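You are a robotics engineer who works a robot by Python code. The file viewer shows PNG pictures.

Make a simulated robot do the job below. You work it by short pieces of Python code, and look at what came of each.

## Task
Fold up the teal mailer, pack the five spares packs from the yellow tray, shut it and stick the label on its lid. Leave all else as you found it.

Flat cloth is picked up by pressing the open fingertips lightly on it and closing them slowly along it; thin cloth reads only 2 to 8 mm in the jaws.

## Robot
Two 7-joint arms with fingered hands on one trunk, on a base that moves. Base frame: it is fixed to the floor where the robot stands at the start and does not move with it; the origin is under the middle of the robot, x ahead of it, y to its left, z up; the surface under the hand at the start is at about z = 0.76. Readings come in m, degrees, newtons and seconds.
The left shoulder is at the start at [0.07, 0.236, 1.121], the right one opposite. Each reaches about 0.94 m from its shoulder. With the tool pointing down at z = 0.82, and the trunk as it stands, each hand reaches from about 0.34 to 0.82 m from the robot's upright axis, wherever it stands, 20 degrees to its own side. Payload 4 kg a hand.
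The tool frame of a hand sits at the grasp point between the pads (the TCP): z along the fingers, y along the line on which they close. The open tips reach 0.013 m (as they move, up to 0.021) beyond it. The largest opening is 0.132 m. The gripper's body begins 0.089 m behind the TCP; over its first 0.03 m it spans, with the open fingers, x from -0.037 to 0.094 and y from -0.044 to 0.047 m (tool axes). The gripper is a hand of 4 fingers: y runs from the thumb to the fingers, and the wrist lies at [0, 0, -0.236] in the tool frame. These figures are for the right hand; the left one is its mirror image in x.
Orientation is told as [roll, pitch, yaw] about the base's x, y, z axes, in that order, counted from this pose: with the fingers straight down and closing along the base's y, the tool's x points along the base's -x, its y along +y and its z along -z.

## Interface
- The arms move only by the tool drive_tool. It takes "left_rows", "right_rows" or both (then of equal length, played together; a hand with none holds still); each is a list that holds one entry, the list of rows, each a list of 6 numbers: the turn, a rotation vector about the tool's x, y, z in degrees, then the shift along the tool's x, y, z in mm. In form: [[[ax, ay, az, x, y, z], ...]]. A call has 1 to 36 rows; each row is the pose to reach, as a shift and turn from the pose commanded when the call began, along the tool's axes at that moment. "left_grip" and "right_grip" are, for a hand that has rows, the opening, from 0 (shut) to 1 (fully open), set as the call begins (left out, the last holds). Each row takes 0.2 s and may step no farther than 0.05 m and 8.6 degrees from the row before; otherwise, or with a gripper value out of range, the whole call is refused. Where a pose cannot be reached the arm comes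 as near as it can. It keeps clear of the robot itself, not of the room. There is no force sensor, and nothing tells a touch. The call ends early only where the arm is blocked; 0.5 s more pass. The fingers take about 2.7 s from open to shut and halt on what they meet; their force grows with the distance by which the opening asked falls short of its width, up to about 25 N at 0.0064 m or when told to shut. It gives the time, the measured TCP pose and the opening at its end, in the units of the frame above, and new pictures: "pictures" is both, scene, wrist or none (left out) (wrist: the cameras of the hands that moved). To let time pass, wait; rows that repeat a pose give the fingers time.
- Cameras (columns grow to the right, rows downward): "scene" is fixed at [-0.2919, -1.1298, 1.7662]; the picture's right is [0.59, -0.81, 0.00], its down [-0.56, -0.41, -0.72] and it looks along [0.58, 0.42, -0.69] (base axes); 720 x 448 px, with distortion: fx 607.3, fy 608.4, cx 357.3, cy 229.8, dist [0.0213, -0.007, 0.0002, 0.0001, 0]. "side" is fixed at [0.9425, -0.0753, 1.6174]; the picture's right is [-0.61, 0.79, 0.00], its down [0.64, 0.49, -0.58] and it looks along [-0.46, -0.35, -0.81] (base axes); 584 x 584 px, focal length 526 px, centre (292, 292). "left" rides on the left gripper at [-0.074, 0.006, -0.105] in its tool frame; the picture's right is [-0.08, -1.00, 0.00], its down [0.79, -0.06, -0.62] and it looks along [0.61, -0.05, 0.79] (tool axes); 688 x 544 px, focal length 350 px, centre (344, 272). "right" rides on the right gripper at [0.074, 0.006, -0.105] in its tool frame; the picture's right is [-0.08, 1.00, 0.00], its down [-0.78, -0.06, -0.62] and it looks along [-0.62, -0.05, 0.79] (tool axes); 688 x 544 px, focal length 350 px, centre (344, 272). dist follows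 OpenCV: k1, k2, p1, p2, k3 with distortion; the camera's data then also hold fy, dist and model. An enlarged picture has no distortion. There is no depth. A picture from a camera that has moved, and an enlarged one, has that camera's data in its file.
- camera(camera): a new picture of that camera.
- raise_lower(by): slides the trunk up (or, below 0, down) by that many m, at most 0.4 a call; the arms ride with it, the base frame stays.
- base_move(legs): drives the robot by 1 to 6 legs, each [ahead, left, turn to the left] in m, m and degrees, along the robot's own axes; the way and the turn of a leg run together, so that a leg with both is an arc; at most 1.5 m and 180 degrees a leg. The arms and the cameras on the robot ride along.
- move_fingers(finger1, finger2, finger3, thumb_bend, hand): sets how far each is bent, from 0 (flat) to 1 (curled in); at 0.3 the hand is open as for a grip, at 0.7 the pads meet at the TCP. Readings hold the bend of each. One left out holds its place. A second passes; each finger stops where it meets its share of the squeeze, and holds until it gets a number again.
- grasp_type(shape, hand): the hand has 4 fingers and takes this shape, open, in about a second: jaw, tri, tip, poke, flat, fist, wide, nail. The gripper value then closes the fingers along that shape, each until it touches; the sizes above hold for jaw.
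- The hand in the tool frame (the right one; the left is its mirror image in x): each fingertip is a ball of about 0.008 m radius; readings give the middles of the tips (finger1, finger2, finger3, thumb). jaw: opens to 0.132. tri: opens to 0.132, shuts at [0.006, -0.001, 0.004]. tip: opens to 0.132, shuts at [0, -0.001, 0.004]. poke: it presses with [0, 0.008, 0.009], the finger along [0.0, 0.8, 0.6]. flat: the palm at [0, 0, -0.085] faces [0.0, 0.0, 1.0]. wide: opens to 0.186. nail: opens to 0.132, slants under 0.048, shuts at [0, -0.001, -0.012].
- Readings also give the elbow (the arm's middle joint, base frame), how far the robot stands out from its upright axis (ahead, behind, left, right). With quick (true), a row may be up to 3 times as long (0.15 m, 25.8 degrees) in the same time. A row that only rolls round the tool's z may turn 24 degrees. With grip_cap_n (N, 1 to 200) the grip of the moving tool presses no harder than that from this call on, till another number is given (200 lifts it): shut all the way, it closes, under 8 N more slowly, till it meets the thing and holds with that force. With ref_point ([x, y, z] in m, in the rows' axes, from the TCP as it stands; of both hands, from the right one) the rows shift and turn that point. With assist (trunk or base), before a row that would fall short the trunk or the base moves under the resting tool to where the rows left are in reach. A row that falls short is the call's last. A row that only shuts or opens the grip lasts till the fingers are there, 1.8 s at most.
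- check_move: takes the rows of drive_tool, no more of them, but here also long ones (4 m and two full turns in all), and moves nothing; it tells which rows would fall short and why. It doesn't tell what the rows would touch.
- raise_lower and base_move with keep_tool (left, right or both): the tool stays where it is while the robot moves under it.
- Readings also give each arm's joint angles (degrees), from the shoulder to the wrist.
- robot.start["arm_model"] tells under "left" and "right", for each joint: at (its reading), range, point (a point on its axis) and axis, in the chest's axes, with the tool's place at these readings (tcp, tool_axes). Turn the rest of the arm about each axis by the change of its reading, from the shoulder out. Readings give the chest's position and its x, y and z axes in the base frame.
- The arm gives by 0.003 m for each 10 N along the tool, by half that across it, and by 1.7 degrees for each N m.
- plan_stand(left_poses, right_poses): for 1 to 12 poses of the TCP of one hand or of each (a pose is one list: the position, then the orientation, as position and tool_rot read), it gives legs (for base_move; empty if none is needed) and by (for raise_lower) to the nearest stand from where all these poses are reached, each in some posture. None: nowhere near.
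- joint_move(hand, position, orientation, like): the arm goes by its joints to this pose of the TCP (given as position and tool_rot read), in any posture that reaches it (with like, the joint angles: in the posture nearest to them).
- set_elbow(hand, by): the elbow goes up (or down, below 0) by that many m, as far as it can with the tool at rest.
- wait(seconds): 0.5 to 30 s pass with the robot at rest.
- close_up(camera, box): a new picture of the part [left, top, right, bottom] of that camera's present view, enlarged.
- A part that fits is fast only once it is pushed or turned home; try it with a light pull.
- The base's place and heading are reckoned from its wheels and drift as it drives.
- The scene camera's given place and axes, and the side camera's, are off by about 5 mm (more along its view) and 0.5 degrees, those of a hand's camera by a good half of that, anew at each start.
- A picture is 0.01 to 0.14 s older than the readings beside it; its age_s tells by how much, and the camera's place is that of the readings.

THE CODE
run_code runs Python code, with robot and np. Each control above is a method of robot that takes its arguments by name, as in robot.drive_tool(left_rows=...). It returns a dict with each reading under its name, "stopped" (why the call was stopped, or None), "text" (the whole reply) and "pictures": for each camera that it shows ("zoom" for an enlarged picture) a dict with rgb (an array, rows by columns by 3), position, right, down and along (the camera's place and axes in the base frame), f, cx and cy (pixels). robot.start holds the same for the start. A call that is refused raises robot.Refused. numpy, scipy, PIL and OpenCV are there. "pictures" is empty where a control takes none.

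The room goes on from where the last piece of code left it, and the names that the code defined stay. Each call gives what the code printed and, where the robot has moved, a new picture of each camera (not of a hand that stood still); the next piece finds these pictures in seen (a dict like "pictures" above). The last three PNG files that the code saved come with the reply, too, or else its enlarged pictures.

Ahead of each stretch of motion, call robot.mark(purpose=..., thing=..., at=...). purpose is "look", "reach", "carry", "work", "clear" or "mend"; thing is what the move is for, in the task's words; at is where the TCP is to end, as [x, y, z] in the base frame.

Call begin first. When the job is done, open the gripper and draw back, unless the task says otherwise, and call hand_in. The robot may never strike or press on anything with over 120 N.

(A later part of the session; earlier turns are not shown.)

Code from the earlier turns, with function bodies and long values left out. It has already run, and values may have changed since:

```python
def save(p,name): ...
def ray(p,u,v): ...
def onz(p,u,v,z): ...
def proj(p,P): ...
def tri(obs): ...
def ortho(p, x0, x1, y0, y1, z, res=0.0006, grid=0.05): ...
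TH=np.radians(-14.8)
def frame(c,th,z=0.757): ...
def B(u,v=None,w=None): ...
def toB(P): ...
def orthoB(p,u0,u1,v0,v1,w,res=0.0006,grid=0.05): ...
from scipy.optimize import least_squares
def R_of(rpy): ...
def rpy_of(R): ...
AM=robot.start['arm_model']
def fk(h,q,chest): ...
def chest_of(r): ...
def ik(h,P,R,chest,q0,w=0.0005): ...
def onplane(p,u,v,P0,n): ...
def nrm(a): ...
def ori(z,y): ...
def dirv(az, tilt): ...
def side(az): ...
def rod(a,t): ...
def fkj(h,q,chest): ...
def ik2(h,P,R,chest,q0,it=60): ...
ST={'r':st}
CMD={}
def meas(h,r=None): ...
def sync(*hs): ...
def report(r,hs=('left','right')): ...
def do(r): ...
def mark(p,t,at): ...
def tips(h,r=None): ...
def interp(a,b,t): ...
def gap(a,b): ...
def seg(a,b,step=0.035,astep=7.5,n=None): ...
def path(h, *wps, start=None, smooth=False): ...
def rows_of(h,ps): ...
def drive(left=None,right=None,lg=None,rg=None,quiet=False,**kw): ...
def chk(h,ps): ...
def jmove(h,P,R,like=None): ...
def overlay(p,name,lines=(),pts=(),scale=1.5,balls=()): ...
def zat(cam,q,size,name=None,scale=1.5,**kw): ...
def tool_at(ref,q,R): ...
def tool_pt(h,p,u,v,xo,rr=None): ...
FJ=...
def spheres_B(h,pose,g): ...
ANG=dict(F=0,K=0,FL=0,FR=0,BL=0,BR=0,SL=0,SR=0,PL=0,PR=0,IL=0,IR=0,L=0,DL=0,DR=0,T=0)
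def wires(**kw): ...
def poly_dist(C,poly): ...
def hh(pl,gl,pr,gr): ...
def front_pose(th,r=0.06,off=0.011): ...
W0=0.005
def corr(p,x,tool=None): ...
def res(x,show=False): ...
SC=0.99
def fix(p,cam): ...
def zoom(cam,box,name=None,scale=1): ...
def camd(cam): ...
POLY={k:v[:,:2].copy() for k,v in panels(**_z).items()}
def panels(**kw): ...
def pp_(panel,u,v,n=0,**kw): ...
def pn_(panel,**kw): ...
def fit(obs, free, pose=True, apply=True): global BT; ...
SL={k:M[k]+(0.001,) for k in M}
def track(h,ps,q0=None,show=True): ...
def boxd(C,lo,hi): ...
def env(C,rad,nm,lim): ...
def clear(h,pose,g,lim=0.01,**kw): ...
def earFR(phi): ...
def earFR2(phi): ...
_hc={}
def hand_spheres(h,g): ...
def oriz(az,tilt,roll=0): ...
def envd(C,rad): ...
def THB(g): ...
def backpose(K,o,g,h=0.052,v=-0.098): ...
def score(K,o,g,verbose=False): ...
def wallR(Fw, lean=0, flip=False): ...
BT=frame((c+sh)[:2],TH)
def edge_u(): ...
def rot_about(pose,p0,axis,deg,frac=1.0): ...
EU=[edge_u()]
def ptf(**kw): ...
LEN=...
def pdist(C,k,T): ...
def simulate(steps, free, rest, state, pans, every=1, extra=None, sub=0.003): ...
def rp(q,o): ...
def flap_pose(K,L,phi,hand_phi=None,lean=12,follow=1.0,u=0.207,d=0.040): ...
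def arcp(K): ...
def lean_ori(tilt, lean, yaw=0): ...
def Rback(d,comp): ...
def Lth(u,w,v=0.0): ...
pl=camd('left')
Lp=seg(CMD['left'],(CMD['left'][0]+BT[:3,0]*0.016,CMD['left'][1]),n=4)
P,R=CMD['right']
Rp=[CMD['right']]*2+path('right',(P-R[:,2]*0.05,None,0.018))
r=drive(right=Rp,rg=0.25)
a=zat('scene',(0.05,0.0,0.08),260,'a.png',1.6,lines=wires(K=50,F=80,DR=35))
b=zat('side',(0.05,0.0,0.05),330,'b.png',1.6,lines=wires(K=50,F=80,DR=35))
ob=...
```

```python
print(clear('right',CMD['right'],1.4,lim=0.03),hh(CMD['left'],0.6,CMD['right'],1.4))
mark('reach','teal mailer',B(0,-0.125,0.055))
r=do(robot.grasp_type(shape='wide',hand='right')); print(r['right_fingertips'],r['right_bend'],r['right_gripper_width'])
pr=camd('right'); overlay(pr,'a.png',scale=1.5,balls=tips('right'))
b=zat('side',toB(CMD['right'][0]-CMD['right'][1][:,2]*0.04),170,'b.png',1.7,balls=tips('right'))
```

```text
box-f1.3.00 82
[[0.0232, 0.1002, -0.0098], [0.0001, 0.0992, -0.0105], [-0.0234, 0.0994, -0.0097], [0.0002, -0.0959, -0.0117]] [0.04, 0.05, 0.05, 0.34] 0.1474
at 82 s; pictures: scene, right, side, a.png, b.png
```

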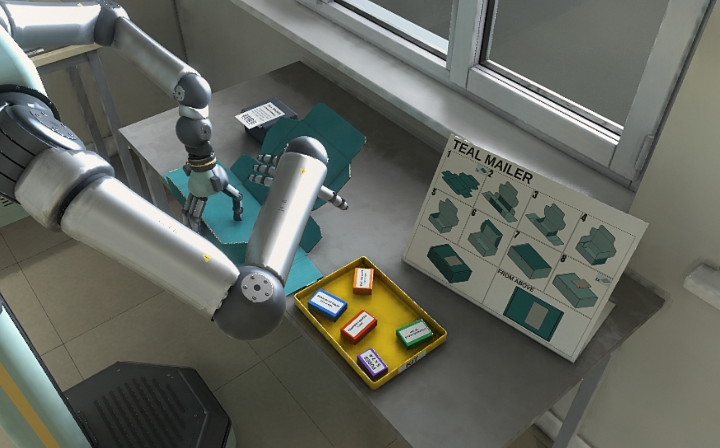

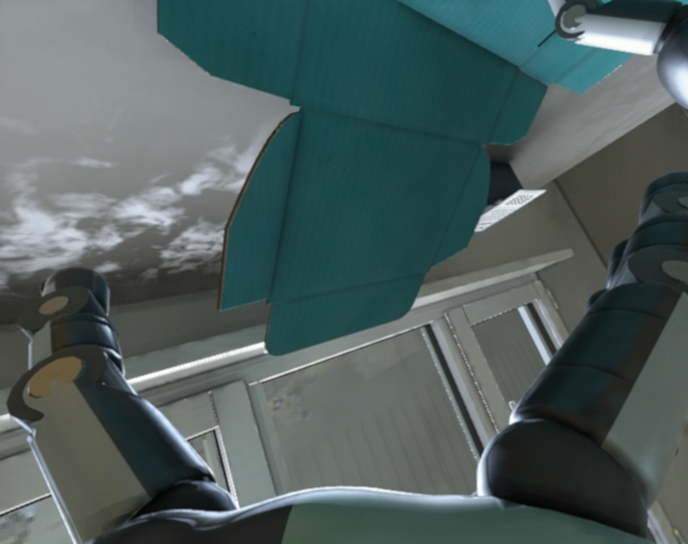

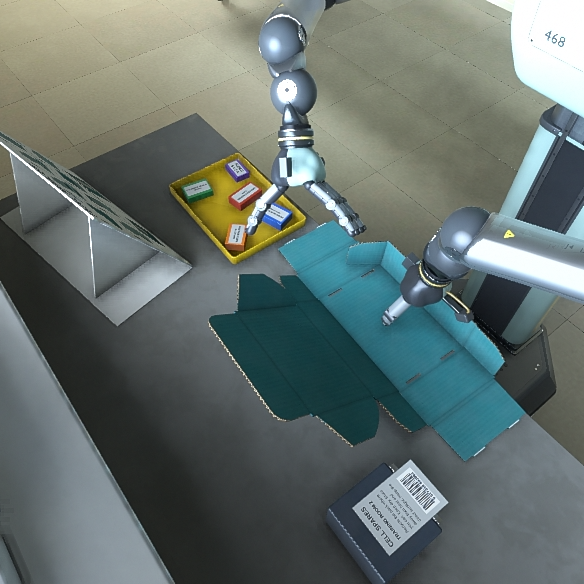

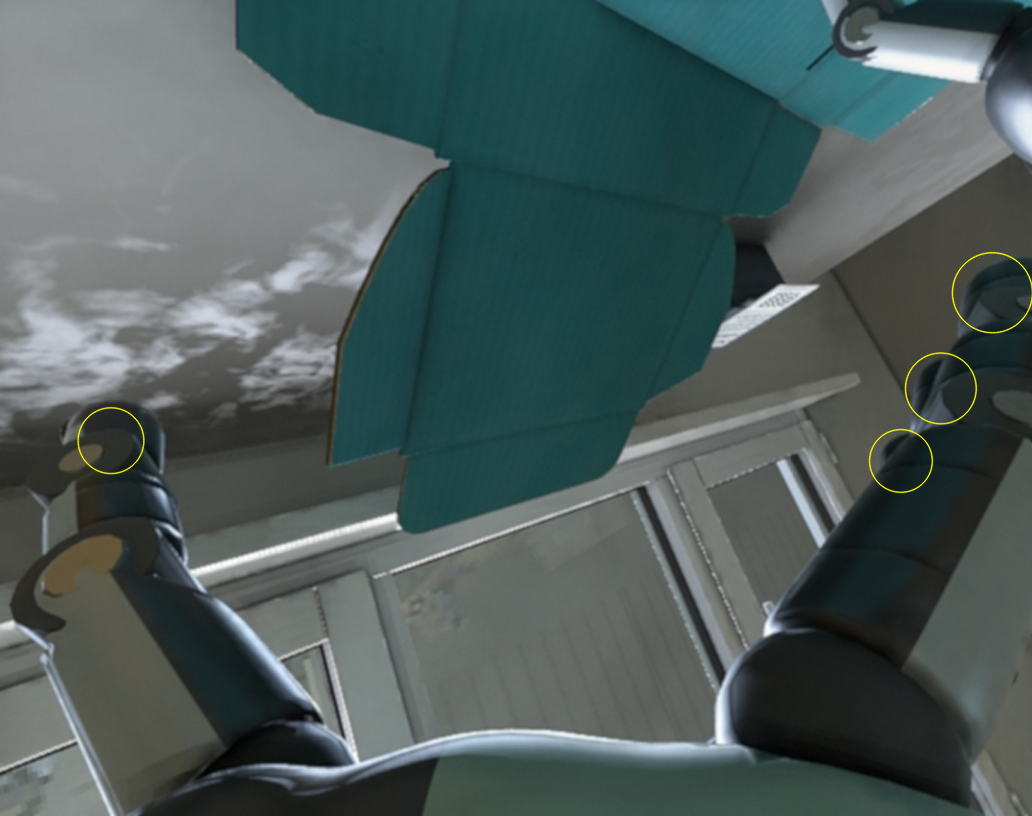

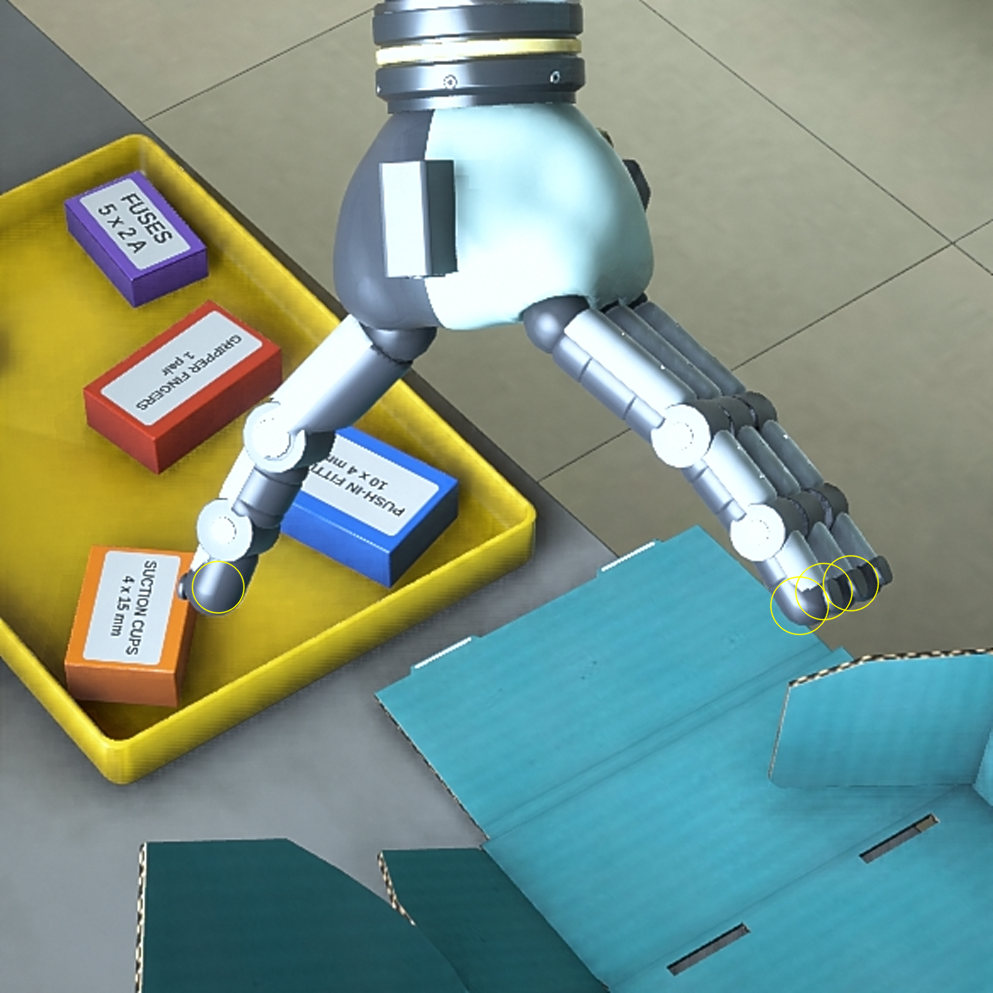

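```python
f=lambda u,v,x:tool_pt('right',b,u/1.7,v/1.7,x).round(4)
print('f3 base',f(548,322,-0.023),'PIP',f(681,436,-0.035),'DIP',f(757,532,-0.034),'tip',f(800,603,-0.023))
print('th base',f(395,332,0),'PIP',f(270,436,-0.013),'DIP',f(224,531,-0.012),'tip',f(218,587,0))
g=lambda u,v,x:tool_pt('right',pr,u/1.5,v/1.5,x).round(4)
print(g(83,565,0.013),g(80,457,0.012))
```

```text
f3 base [-0.023   0.0278 -0.0895] PIP [-0.035   0.0705 -0.0579] DIP [-0.034   0.0912 -0.0314] tip [-0.023   0.0994 -0.0104]
th base [ 0.     -0.0304 -0.0873] PIP [-0.013  -0.0675 -0.0587] DIP [-0.012  -0.0858 -0.0304] tip [-0.     -0.0958 -0.0118]
[ 0.013  -0.0636 -0.0578] [ 0.012  -0.0833 -0.0308]
at 82 s; pictures: none, as the robot has not moved
```

```python
FJ[1.4]=([(0.069,-0.058),(0.090,-0.032),(0.0995,-0.010)],[(-0.066,-0.058),(-0.085,-0.031),(-0.096,-0.012)]); _hc.clear()
ch=chest_of(ST['r']); qR=np.array(ST['r']['right_joint angles']); TW=THB(1.4); FW=np.array([0,0.0995,-0.010])
def vori(beta,slope,yaw=0,fing=False):
    # pointing +v, sloping down; the closing line is turned by beta about v (thumb or fingers at the back wall)
    s=np.radians(slope); R=np.stack([np.zeros(3),np.array([1.,0,0])*(1 if fing else -1),np.array([0,np.cos(s),-np.sin(s)])],1); R[:,0]=np.cross(R[:,1],R[:,2])
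    R=rod(np.array([0,1.,0]),np.radians(beta))@rod(np.array([0,0,1.]),np.radians(yaw))@R
    return BT[:3,:3]@R
for fing,sl in((False,38),(True,12)):
    q=qR
    for K,beta in((36,50),(60,30),(90,0)):
        R=vori(beta,sl,0,fing); ref=FW if fing else TW
        p=(tool_at(ref,pp_('K',0.08+0.055,-0.107,-0.014,K=K),R),R)
        q0=q.copy()
        if fing and K==36:q0[6]=150
        q,e,mg,pts=ik2('right',*p,ch,q0,50)
        print(fing,K,toB(p[0]),q.round(0),round(e),round(mg),clear('right',p,1.4,K=K,BR=50,lim=0.01),'|',hh(meas('left'),0.7,p,1.4))
```

```text
False 36 [ 0.0641 -0.0965  0.0945] [  72.   29. -108.   56.  -56.   68.  -29.] 0 28 K:th.2.00 -8, L:th.2.00 2, BR:th.2.00 -8, DR:th.1.50 -2 | box-f3.3.00 71
False 60 [ 0.0317 -0.0965  0.0868] [ 63.  46. -89.  82. -52.  40. -34.] 0 32 K:th.2.00 -7, L:th.2.00 2, BR:th.2.00 -7, DR:th.1.00 -3 | box-f3.3.00 53
False 90 [-0.0028 -0.0965  0.0521] [ 45.  58. -78. 104. -35.  13. -54.] 0 40 F:f2.1.75 -2, K:th.2.00 -7, L:th.2.00 2, FR:f2.1.75 -3, BR:th.2.00 -7, DR:th.1.00 -3 | f3.1.75-f3.3.00 53
True 36 [ 0.0659 -0.0961  0.1006] [ 42.  38. -60.  61. -66.  53. 142.] 0 18 K:f2.2.25 -3, L:f1.2.50 -3, BR:f2.2.25 -3, DR:f1.1.50 -6, table:f3.3.00 -1 | box-th.3.00 79
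True 60 [ 0.0313 -0.0961  0.0931] [ 30.  44. -50.  77. -58.  44. 131.] 0 26 K:f2.2.25 -3, L:f1.2.50 -1, BR:f2.2.25 -3, DR:f1.1.50 -5 | box-th.3.00 72
True 90 [-0.0063 -0.0961  0.0574] [ 19.  48. -49.  87. -44.  38. 105.] 0 40 F:th.2.00 -0, K:f2.2.25 -3, L:f1.2.50 -1, FR:th.2.00 -0, BR:f2.2.25 -3, DR:f1.1.50 -5 | f3.2.25-th.3.00 67
at 82 s; pictures: none, as the robot has not moved
```

```python
def simulate(steps,free,state,TP,pans,every=1,extra=None,sub=0.003,quiet=False):
    x=np.array([state[k] for k in free],float); ln=np.array([LEN[k] for k in free]); k1=0.8*ln; k2=2.35*ln; tp=np.array([TP.get(k,0) for k in free],float); Kc=4000.; prev=None; log=[]; ty=np.radians(20)
    for n,stp in enumerate(steps):
        cur={h:spheres_B(h,p,round(g,2)) for h,(p,g) in stp.items()}
        C1=np.vstack([c[0] for c in cur.values()]); rad=np.concatenate([c[1] for c in cur.values()]); nm=sum([[h[0]+':'+s for s in c[2]] for h,c in cur.items()],[])
        m=1 if prev is None else int(np.ceil(np.linalg.norm(C1-prev,axis=1)[rad<0.03].max()/sub))or 1
        for i in range(m):
            C=C1 if prev is None else prev+(C1-prev)*(i+1)/m
            def rs(y):
                kw=dict(state);kw.update(zip(free,y));T=ptf(**kw); e=np.radians(y-tp); hub=np.where(abs(e)<ty,e*e,2*ty*abs(e)-ty*ty)
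                o=[np.sqrt(k1)*np.radians(y),np.sign(e)*np.sqrt(k2*hub),0.03*np.radians(y-x)]+[np.sqrt(Kc)*np.maximum(0,rad+0.001-pdist(C,k,T[k])[0]) for k in pans]
                if extra: o.append(np.sqrt(Kc)*extra(T))
                return np.concatenate(o)
            x=least_squares(rs,x,max_nfev=8,x_scale=3.0,bounds=(x-9,x+9)).x; tp=np.clip(tp,x-20,x+20)
        prev=C1; kw=dict(state);kw.update(zip(free,x));T=ptf(**kw); cs=[];Ft=np.zeros(3)
        for k in pans:
            d,vec=pdist(C,k,T[k]); pen=np.maximum(0,rad+0.001-d)
            if pen.max()>1e-4:
                f=-(Kc*pen[:,None]*vec/np.maximum(d,1e-6)[:,None]).sum(0); Ft+=f; cs.append('%s<%s %.1f'%(k,nm[pen.argmax()],np.linalg.norm(f)))
        log.append(kw)
        if not quiet and(n%every==0 or n==len(steps)-1): print(n,' '.join('%s=%.0f'%kv for kv in zip(free,x)),Ft.round(1),', '.join(cs),' '.join(env(C,rad,nm,0.004)))
    return log
HV=0.062
def vpose(K,v,n,beta=None,h=HV,slope=12,yaw=0):
    R=vori(90-K if beta is None else beta,slope,yaw,True); return (tool_at(FW,pp_('K',0.08+h/SC,v/SC,n,K=K),R),R)
def earB(phi,r,K=37):
    t=np.radians(phi); return vpose(K,-0.118-r*np.cos(t)-0.010*np.sin(t),r*np.sin(t)-0.010*np.cos(t),h=0.060)
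pre=vpose(36.4,-0.215,-0.013)
E=[pre,vpose(36.4,-0.198,-0.013),vpose(36.4,-0.18,-0.013)]+[earB(f,0.058,K) for f,K in((10,38),(25,40),(40,40),(55,39),(68,38),(78,37))]+[earB(f,r) for f,r in((60,0.058),(40,0.056),(22,0.05))]+[vpose(36.4,v,n) for v,n in((-0.152,-0.004),(-0.136,-0.011),(-0.12,-0.014),(-0.105,-0.015))]
U=[vpose(K,-0.105,-0.015,yaw=np.interp(K,[40,70],[0,-4])) for K in np.linspace(36.4,88,9)[1:]]
stt=dict(ANG); TP=dict(K=48.5,L=0,BR=0,DR=40,FR=80)
lg_=simulate([{'right':(p,1.4)} for p in E+U],['K','L','BR','DR','FR'],stt,TP,['K','L','BR','DR','FR','F','SR','IR'])
print(toB(U[-1][0]+U[-1][1]@TW),[hh(meas('left'),0.7,p,1.4) for p in U[::2]])
```

```text
0 K=36 L=-0 BR=0 DR=30 FR=59 [0. 0. 0.]  
1 K=36 L=-0 BR=0 DR=30 FR=59 [0. 0. 0.]  
2 K=36 L=-0 BR=1 DR=30 FR=59 [0. 0. 0.]  
3 K=39 L=0 BR=12 DR=30 FR=59 [0. 0. 0.]  
4 K=41 L=0 BR=23 DR=30 FR=59 [-0.8  0.5  0.7] BR<r:f2.2.75 1.2 
5 K=42 L=0 BR=37 DR=30 FR=59 [-0.9  1.   0.9] BR<r:f2.3.00 1.6 
6 K=42 L=0 BR=52 DR=30 FR=59 [-0.8  1.5  0.9] BR<r:f2.3.00 1.9 
7 K=40 L=0 BR=66 DR=30 FR=59 [-0.6  1.9  0.7] BR<r:f2.3.00 2.1 
8 K=39 L=0 BR=76 DR=30 FR=59 [-0.3  2.2  0.4] BR<r:f2.3.00 2.3 
9 K=39 L=0 BR=58 DR=30 FR=59 [-0.4  0.9  0.4] BR<r:f2.3.00 1.1 
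10 K=36 L=0 BR=42 DR=30 FR=59 [0. 0. 0.]  
11 K=36 L=0 BR=42 DR=30 FR=59 [0. 0. 0.]  
12 K=36 L=0 BR=42 DR=30 FR=59 [0. 0. 0.]  
13 K=36 L=0 BR=42 DR=30 FR=59 [0. 0. 0.]  
14 K=36 L=0 BR=42 DR=30 FR=59 [0. 0. 0.]  
15 K=40 L=1 BR=43 DR=34 FR=59 [-0.1  0.8  0.6] DR<r:f1.0.75 1.0 
16 K=45 L=2 BR=44 DR=36 FR=59 [-0.7  0.9  0.8] DR<r:f1.1.00 1.3 
17 K=52 L=2 BR=45 DR=37 FR=59 [-2.   1.7  1.8] K<r:f2.2.25 0.8, BR<r:f2.2.25 0.9, DR<r:f1.1.00 1.6 
18 K=58 L=2 BR=46 DR=38 FR=59 [-3.3  2.9  2.4] K<r:f2.2.25 1.5, BR<r:f2.2.25 1.7, DR<r:f1.1.00 1.8 
19 K=65 L=1 BR=47 DR=39 FR=59 [-4.7  4.3  2.7] K<r:f2.2.25 2.4, BR<r:f2.2.25 2.6, DR<r:f1.0.75 2.1 
20 K=72 L=1 BR=48 DR=40 FR=59 [-5.8  5.7  2.6] K<r:f2.2.00 2.8, BR<r:f2.2.00 3.6, DR<r:f1.0.75 2.3 
21 K=78 L=1 BR=48 DR=40 FR=59 [-6.4  6.   2. ] K<r:f2.2.00 3.0, BR<r:f2.2.00 3.8, DR<r:f1.0.75 2.4 
22 K=85 L=1 BR=48 DR=40 FR=59 [-6.9  6.2  1.3] K<r:f2.2.00 3.2, BR<r:f2.2.00 4.0, DR<r:f1.0.75 2.4 
23 K=91 L=1 BR=48 DR=40 FR=81 [ 51.6  70.9 -46.6] K<r:f2.2.00 3.3, BR<r:f2.2.00 4.3, DR<r:f1.0.75 2.4, FR<r:th.1.75 46.4, F<r:th.1.75 62.5 
[-0.0987 -0.0933  0.0737] ['box-th.3.00 76', 'box-th.3.00 62', 'box-th.3.00 66', 'f3.1.00-th.3.00 58']
at 82 s; pictures: none, as the robot has not moved
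```

```python
import inspect
from PIL import Image
for c in ['scene','side','right']:
    p=robot.camera(camera=c)['pictures'][c]
    im=Image.fromarray(p['rgb']); im=im.resize((int(im.width*1.5),int(im.height*1.5)),Image.LANCZOS); im.save(f'/tmp/cur_{c}.png')
```

```text
at 82 s; pictures: cur_scene.png, cur_side.png, cur_right.png
```

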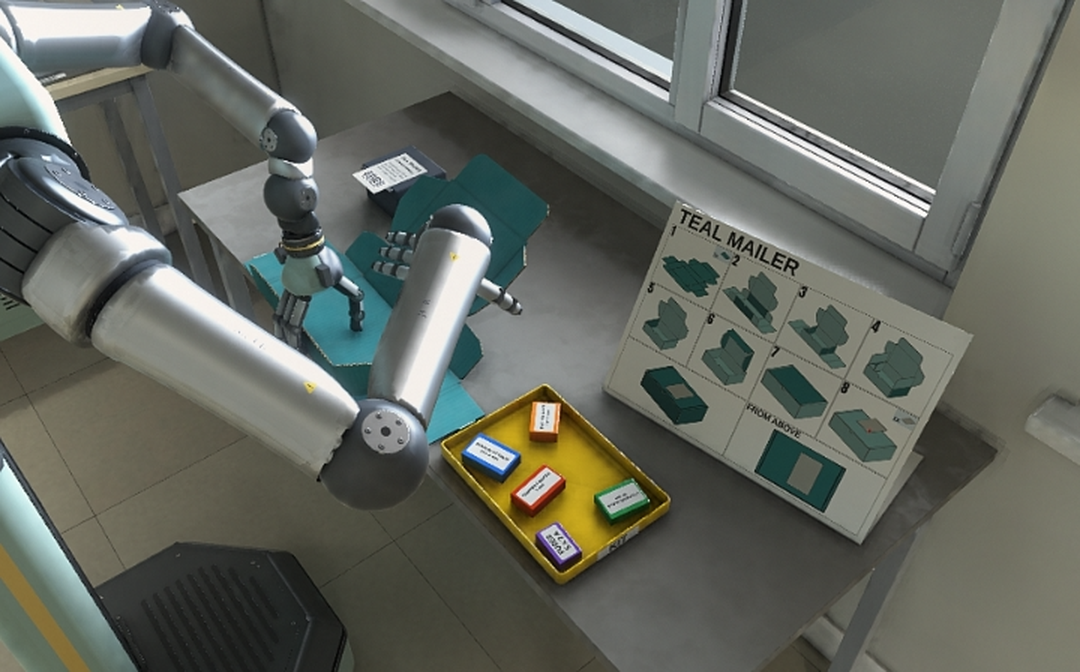

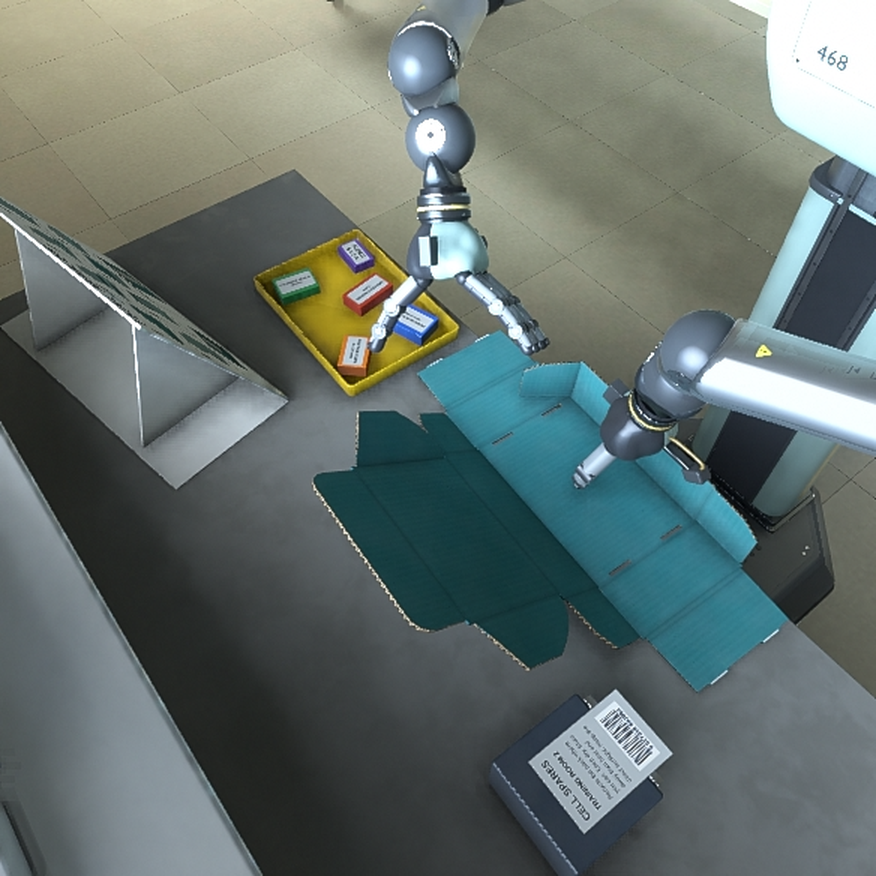

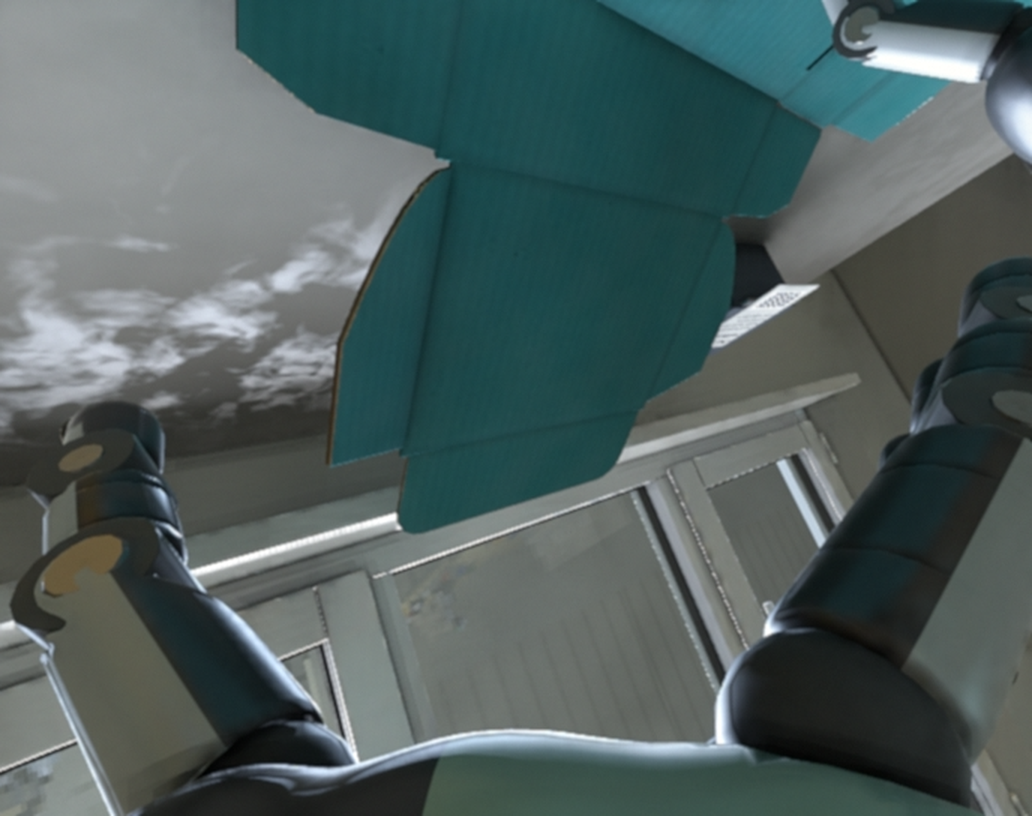

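```python
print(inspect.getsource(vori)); print(FW,TW,HV)
def tp_(p,ref): return toB(p[0]+p[1]@np.array(ref,float))
for i,p in enumerate([pre]+E+U):
    print(i,'tcp',toB(p[0]).round(3),'F',tp_(p,FW).round(3),'T',tp_(p,TW).round(3),'z',(p[1][:,2]@BT[:3,:3]).round(2),'y',(p[1][:,1]@BT[:3,:3]).round(2))
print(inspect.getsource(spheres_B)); 
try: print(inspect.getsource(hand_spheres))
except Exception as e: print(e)
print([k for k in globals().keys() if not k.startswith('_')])
print(POLY)
```

```text
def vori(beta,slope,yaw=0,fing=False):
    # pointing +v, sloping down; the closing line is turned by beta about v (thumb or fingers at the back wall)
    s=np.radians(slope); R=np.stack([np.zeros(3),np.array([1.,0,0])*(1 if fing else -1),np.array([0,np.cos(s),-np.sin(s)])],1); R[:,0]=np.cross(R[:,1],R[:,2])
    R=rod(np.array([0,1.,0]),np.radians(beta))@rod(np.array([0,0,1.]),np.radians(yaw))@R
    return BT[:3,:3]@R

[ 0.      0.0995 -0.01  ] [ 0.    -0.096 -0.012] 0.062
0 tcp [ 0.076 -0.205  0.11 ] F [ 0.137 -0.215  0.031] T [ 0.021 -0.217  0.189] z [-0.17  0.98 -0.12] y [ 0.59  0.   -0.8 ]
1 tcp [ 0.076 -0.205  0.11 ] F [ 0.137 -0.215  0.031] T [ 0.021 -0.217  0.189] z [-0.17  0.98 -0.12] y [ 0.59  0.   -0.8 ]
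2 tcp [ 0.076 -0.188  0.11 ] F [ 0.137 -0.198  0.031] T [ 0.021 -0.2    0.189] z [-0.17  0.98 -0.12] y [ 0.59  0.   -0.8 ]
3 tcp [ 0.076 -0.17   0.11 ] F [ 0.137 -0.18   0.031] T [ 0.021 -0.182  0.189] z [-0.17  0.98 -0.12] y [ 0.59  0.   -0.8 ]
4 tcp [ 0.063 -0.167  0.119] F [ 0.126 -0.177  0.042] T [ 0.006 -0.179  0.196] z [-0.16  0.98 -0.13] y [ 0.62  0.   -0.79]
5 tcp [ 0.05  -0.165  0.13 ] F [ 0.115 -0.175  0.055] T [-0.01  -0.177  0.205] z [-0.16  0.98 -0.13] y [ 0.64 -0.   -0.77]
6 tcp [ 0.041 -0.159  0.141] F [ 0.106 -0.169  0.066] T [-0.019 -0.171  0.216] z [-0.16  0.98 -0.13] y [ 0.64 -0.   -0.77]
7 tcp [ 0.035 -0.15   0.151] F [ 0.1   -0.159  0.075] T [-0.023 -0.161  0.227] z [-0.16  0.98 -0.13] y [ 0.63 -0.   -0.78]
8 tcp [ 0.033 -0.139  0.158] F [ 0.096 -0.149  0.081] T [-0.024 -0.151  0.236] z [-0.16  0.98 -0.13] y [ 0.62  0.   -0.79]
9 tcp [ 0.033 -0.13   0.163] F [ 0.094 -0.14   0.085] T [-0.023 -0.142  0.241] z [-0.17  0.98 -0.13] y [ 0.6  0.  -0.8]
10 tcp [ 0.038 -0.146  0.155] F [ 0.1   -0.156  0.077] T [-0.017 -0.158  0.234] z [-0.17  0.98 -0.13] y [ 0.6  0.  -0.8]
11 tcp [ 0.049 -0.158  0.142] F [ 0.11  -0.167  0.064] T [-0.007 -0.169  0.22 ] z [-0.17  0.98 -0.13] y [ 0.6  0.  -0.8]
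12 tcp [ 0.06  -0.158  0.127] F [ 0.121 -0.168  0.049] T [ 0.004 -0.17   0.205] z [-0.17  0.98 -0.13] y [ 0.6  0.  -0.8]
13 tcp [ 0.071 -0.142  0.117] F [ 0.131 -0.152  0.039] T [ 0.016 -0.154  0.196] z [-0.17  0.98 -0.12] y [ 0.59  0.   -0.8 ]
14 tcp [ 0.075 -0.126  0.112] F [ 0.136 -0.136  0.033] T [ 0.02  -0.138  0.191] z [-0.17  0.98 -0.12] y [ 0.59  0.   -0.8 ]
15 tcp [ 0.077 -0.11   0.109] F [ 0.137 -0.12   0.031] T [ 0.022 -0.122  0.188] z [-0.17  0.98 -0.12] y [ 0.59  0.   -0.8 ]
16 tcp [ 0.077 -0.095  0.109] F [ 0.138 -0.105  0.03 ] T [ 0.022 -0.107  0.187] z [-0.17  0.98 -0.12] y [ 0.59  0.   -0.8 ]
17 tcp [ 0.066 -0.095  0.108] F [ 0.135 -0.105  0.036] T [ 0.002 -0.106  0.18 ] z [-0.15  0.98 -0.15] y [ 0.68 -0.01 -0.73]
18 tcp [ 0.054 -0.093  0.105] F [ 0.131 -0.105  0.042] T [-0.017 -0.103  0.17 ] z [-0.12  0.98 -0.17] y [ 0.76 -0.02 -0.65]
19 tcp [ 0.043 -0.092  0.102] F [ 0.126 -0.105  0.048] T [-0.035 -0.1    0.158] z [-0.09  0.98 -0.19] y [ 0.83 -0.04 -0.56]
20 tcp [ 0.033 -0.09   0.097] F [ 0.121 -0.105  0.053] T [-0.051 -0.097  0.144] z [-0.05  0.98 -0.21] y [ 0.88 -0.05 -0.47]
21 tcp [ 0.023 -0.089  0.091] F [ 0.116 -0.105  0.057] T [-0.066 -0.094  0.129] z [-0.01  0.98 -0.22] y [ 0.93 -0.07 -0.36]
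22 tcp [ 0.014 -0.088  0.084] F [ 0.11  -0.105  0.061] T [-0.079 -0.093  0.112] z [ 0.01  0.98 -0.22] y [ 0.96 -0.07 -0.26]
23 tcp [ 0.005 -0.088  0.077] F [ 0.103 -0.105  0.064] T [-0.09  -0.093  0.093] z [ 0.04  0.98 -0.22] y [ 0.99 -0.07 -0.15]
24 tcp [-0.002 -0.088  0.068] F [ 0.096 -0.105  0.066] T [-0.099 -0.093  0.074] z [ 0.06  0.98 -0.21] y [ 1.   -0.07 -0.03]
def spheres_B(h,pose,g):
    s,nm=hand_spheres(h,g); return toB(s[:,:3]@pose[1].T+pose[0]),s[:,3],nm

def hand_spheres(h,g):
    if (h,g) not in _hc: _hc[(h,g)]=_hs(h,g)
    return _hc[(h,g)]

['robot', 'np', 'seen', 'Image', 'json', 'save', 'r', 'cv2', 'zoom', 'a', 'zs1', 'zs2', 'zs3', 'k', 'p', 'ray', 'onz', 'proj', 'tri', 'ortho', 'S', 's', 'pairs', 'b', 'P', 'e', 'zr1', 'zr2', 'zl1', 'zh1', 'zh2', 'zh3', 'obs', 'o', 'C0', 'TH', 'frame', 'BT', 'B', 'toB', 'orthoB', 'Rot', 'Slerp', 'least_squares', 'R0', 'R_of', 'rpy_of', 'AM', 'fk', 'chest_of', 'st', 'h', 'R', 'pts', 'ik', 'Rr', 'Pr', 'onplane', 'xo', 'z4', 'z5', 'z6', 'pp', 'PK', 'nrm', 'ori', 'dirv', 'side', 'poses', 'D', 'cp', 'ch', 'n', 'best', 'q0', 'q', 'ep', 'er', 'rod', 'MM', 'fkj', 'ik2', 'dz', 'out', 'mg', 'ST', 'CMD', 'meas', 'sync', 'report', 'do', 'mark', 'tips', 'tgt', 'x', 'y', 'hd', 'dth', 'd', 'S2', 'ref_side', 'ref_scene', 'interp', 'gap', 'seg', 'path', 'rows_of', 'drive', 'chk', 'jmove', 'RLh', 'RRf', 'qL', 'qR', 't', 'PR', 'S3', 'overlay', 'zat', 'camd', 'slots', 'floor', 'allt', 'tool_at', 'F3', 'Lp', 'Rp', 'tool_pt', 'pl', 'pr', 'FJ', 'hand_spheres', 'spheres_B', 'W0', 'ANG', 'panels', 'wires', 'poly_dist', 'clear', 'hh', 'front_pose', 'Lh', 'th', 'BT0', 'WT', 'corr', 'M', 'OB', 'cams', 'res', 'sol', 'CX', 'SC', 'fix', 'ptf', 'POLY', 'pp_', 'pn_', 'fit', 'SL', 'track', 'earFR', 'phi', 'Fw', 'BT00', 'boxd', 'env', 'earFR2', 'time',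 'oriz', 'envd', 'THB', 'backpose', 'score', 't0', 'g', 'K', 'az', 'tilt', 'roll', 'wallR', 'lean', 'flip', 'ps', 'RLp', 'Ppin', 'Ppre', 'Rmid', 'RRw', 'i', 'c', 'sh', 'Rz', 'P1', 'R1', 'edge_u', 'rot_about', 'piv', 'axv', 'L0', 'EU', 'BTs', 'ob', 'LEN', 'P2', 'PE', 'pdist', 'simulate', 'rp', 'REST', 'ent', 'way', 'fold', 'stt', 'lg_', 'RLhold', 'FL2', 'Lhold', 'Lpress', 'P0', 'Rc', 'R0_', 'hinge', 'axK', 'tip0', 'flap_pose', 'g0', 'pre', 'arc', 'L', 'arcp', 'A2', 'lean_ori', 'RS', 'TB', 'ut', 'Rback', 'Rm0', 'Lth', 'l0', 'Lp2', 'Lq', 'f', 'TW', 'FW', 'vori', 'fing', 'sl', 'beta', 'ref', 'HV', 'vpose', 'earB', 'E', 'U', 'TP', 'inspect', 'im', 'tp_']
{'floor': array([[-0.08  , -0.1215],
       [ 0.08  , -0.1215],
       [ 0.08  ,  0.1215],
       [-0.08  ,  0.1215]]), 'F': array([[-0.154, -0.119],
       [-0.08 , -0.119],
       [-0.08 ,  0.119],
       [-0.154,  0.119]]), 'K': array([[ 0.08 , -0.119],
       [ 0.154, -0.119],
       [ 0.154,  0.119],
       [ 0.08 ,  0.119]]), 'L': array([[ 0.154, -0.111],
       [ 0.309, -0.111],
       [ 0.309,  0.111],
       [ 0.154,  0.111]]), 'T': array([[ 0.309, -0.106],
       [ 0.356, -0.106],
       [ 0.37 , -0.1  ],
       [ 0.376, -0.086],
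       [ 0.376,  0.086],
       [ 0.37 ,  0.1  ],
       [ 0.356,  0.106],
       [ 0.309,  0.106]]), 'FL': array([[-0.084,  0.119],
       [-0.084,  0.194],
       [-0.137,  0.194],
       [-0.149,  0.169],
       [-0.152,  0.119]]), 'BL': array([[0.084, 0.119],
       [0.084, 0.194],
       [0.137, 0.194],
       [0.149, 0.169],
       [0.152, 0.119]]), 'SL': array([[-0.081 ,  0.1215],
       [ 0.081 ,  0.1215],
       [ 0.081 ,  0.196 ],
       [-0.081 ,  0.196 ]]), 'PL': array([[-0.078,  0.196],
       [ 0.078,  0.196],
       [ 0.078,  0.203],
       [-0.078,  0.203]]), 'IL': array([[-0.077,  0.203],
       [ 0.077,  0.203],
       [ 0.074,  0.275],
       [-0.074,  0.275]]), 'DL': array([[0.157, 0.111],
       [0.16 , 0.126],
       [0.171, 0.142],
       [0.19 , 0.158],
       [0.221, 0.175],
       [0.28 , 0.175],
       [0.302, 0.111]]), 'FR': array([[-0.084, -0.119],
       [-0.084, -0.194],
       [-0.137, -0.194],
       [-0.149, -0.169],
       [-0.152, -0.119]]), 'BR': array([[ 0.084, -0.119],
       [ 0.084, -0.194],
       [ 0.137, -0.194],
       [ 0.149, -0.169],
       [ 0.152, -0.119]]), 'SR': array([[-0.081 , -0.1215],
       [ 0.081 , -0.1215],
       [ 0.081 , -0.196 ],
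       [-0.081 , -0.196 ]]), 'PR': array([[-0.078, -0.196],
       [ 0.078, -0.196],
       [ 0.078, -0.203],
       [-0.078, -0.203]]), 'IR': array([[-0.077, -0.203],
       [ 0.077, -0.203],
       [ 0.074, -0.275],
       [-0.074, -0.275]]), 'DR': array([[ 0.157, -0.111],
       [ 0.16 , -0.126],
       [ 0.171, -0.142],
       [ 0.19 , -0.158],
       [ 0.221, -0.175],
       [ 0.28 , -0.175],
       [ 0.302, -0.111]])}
at 82 s; pictures: none, as the robot has not moved
```

```python
print(FJ)
print({h:[j['range'] for j in AM[h]['joints']] if 'joints' in AM[h] else AM[h] for h in ['left']})
c=toB(tool_pt('right',[0,0,-0.05])) if False else toB(meas('right')[0]+meas('right')[1]@np.array([0,0,-0.05]))
z1=zat('side',c,170,'/tmp/a1.png',1.6)
z2=zat('scene',c,200,'/tmp/a2.png',1.4)
```

```text
{0.0: ([(0.034, -0.046), (0.021, -0.018), (0.008, 0.005)], [(-0.042, -0.045), (-0.024, -0.02), (-0.01, 0.004)]), 0.35: ([(0.05, -0.047), (0.041, -0.018), (0.031, 0.005)], [(-0.057, -0.047), (-0.042, -0.02), (-0.033, 0.004)]), 1.0: ([(0.056, -0.05), (0.068, -0.021), (0.074, 0.005)], [(-0.056, -0.047), (-0.069, -0.019), (-0.076, 0.004)]), 1.4: ([(0.069, -0.058), (0.09, -0.032), (0.0995, -0.01)], [(-0.066, -0.058), (-0.085, -0.031), (-0.096, -0.012)])}
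{'left': {'at': [124.29, 5.11, -104.24, 92.47, -77.56, 33.53, -93.23], 'range': [[-66.0, 170.0], [-23.0, 147.0], [-147.0, 147.0], [2.0, 144.0], [-84.0, 84.0], [-115.0, 115.0], [-172.0, 172.0]], 'point': [[0.0666, 0.1642, 0.0002], [0.0666, 0.2375, 0.0001], [0.1522, 0.2468, 0.0588], [0.3585, 0.2384, 0.191], [0.4335, -0.0314, 0.1591], [0.4771, -0.0291, 0.0938], [0.4774, -0.0293, 0.0389]], 'axis': [[0.0, -1.0, 0.0017], [-0.5659, 0.0014, 0.8245], [-0.8212, -0.0901, -0.5635], [0.5304, 0.2436, -0.812], [-0.8295, -0.0484, -0.5564], [-0.0565, 0.9984, -0.0026], [-0.005, 0.0024, 1.0]], 'slides': [False, False, False, False, False, False, False], 'tcp': [0.4783, -0.0297, -0.1425], 'tool_axes': [[-1.0, -0.0002, -0.005], [-0.0002, 1.0, -0.0024], [0.005, -0.0024, -1.0]]}}
at 82 s; pictures: a1.png, a2.png
```

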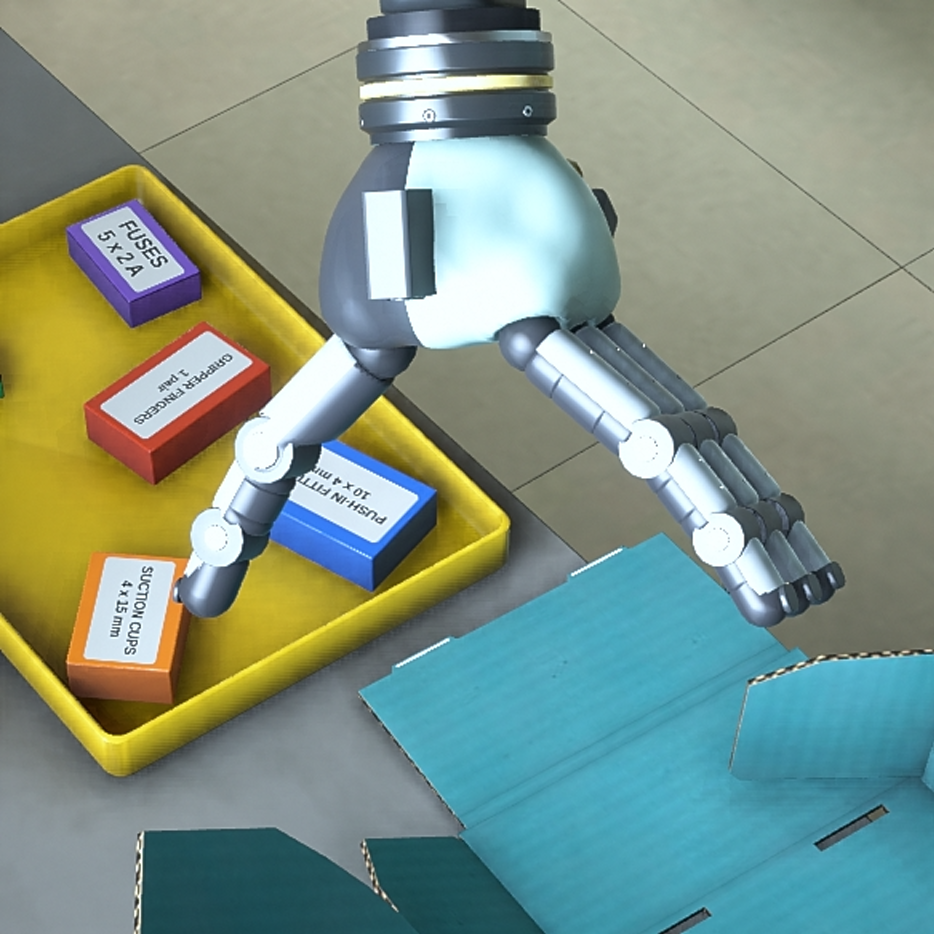

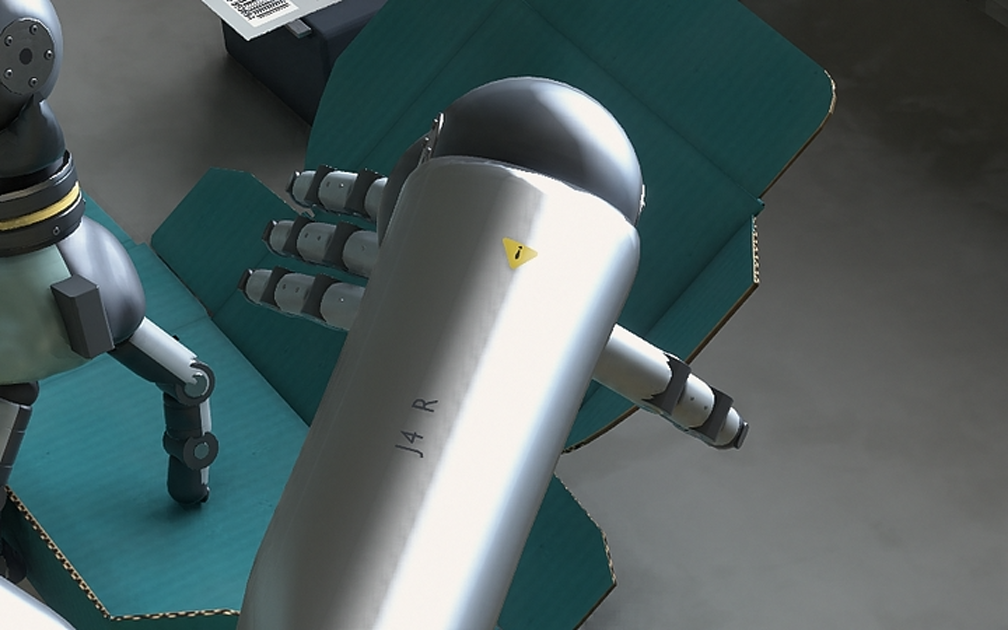

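```python
print(TP,LEN)
U=[vpose(K,-0.106+0.002*t,-0.0145-0.002*t,beta=(90-K)-1*t,h=0.062-0.005*t,yaw=7*min(1,t*1.4)) for t in np.linspace(0,1,9)[1:] for K in [37+53*t]]
for p in U: print(tp_(p,FW).round(3),tp_(p,TW).round(3),toB(p[0]).round(3),clear('right',p,1.4,0.006,K=140))
st0=dict(ANG)
lg_=simulate([{'right':(p,1.4)} for p in E+U],['K','BR','L','DR'],st0,dict(TP),['K','BR','L','DR','F','FR','SR','IR'],every=1)
Lnow=CMD['left']
print([hh(Lnow,0.6,p,1.4) for p in (E+U)[::3]])
# transit by joints
q0=np.array(ST['r']['right_joint angles']); ch=chest_of(ST['r'])
print(CMD['right'][1].T@pre[1], (CMD['right'][1].T@BT[:3,:3]).round(2))
```

```text
{'K': 48.5, 'L': 0, 'BR': 0, 'DR': 40, 'FR': 80} {'F': 0.238, 'K': 0.238, 'FL': 0.068, 'FR': 0.068, 'BL': 0.068, 'BR': 0.068, 'SL': 0.16, 'SR': 0.16, 'PL': 0.155, 'PR': 0.155, 'IL': 0.155, 'IR': 0.155, 'L': 0.222, 'DL': 0.145, 'DR': 0.145, 'T': 0.21, 'PIT': 0.0}
[ 0.134 -0.106  0.037] [-0.001 -0.112  0.178] [ 0.063 -0.098  0.107] 
[ 0.13  -0.106  0.042] [-0.021 -0.116  0.167] [ 0.051 -0.1    0.104] 
[ 0.125 -0.105  0.047] [-0.039 -0.12   0.153] [ 0.04  -0.102  0.099] 
[ 0.12  -0.105  0.051] [-0.055 -0.124  0.137] [ 0.029 -0.104  0.093] 
[ 0.114 -0.105  0.055] [-0.069 -0.128  0.119] [ 0.019 -0.106  0.086] DR:th.3.00 -8
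[ 0.108 -0.105  0.058] [-0.081 -0.13   0.1  ] [ 0.01  -0.107  0.078] DR:th.2.00 -9
[ 0.102 -0.104  0.06 ] [-0.091 -0.13   0.08 ] [ 0.002 -0.107  0.068] F:th.3.00 4, FR:th.3.00 5, DR:th.1.25 -12
[ 0.096 -0.104  0.062] [-0.098 -0.13   0.059] [-0.004 -0.106  0.058] BR:f3.0.00 2, DR:th.0.75 1
0 K=36 BR=0 L=-0 DR=30 [0. 0. 0.]  
1 K=36 BR=0 L=-0 DR=30 [0. 0. 0.]  
2 K=36 BR=1 L=-0 DR=30 [0. 0. 0.]  
3 K=39 BR=12 L=-0 DR=30 [0. 0. 0.]  
4 K=41 BR=23 L=-0 DR=30 [-0.8  0.5  0.7] BR<r:f2.2.75 1.2 
5 K=42 BR=37 L=-0 DR=30 [-0.9  1.   0.9] BR<r:f2.3.00 1.6 
6 K=42 BR=52 L=-0 DR=30 [-0.8  1.5  0.9] BR<r:f2.3.00 1.9 
7 K=40 BR=66 L=-0 DR=30 [-0.6  1.9  0.7] BR<r:f2.3.00 2.1 
8 K=39 BR=76 L=-0 DR=30 [-0.3  2.2  0.4] BR<r:f2.3.00 2.3 
9 K=39 BR=58 L=-0 DR=30 [-0.4  0.9  0.4] BR<r:f2.3.00 1.1 
10 K=36 BR=42 L=-0 DR=30 [0. 0. 0.]  
11 K=36 BR=42 L=-0 DR=30 [0. 0. 0.]  
12 K=36 BR=42 L=-0 DR=30 [0. 0. 0.]  
13 K=36 BR=42 L=-0 DR=30 [0. 0. 0.]  
14 K=36 BR=42 L=-0 DR=30 [0. 0. 0.]  
15 K=40 BR=43 L=1 DR=34 [-0.1  0.8  0.6] DR<r:f1.0.75 1.0 
16 K=45 BR=42 L=1 DR=34 [-1.   1.1  1.2] K<r:f2.2.25 0.4, BR<r:f2.2.25 0.4, DR<r:f1.1.00 1.1 
17 K=51 BR=42 L=1 DR=34 [-2.1  1.6  1.9] K<r:f2.2.25 1.2, BR<r:f2.2.25 1.2, DR<r:f1.1.00 1.0 
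18 K=57 BR=42 L=1 DR=33 [-3.4  1.9  2.2] K<r:f2.2.25 1.8, BR<r:f2.2.25 1.8, DR<r:f1.1.25 0.9 
19 K=63 BR=42 L=1 DR=33 [-4.8  2.4  2.4] K<r:f2.2.25 2.5, BR<r:f2.2.25 2.5, DR<r:f1.1.25 0.9 
20 K=69 BR=42 L=1 DR=33 [-6.1  2.8  2.3] K<r:f2.2.25 3.1, BR<r:f2.2.25 3.1, DR<r:f1.1.25 0.9 
21 K=76 BR=42 L=1 DR=33 [-6.1  2.6  1.6] K<r:f2.2.25 2.8, BR<r:f2.2.25 2.8, DR<r:f1.1.25 1.3 
22 K=82 BR=42 L=2 DR=33 [-6.9  2.9  1. ] K<r:f2.2.25 2.7, BR<r:f2.2.25 2.7, L<r:f1.2.25 0.7, DR<r:f1.2.25 1.5 
23 K=89 BR=42 L=2 DR=33 [-7.2  3.2  0.2] K<r:f2.2.25 2.5, BR<r:f2.2.25 2.5, L<r:f1.2.25 1.1, DR<r:f1.2.25 1.8 
['box-th.3.00 191', 'box-th.3.00 154', 'box-th.3.00 145', 'box-th.3.00 145', 'box-th.3.00 133', 'box-th.3.00 90', 'box-th.3.00 85', 'f3.1.00-th.3.00 100']
[[-0.9882  0.031  -0.1502]
 [-0.139  -0.5955  0.7912]
 [-0.0649  0.8027  0.5928]] [[-0.73 -0.35 -0.58]
 [-0.6   0.75  0.3 ]
 [ 0.33  0.57 -0.76]]
at 82 s; pictures: none, as the robot has not moved
```

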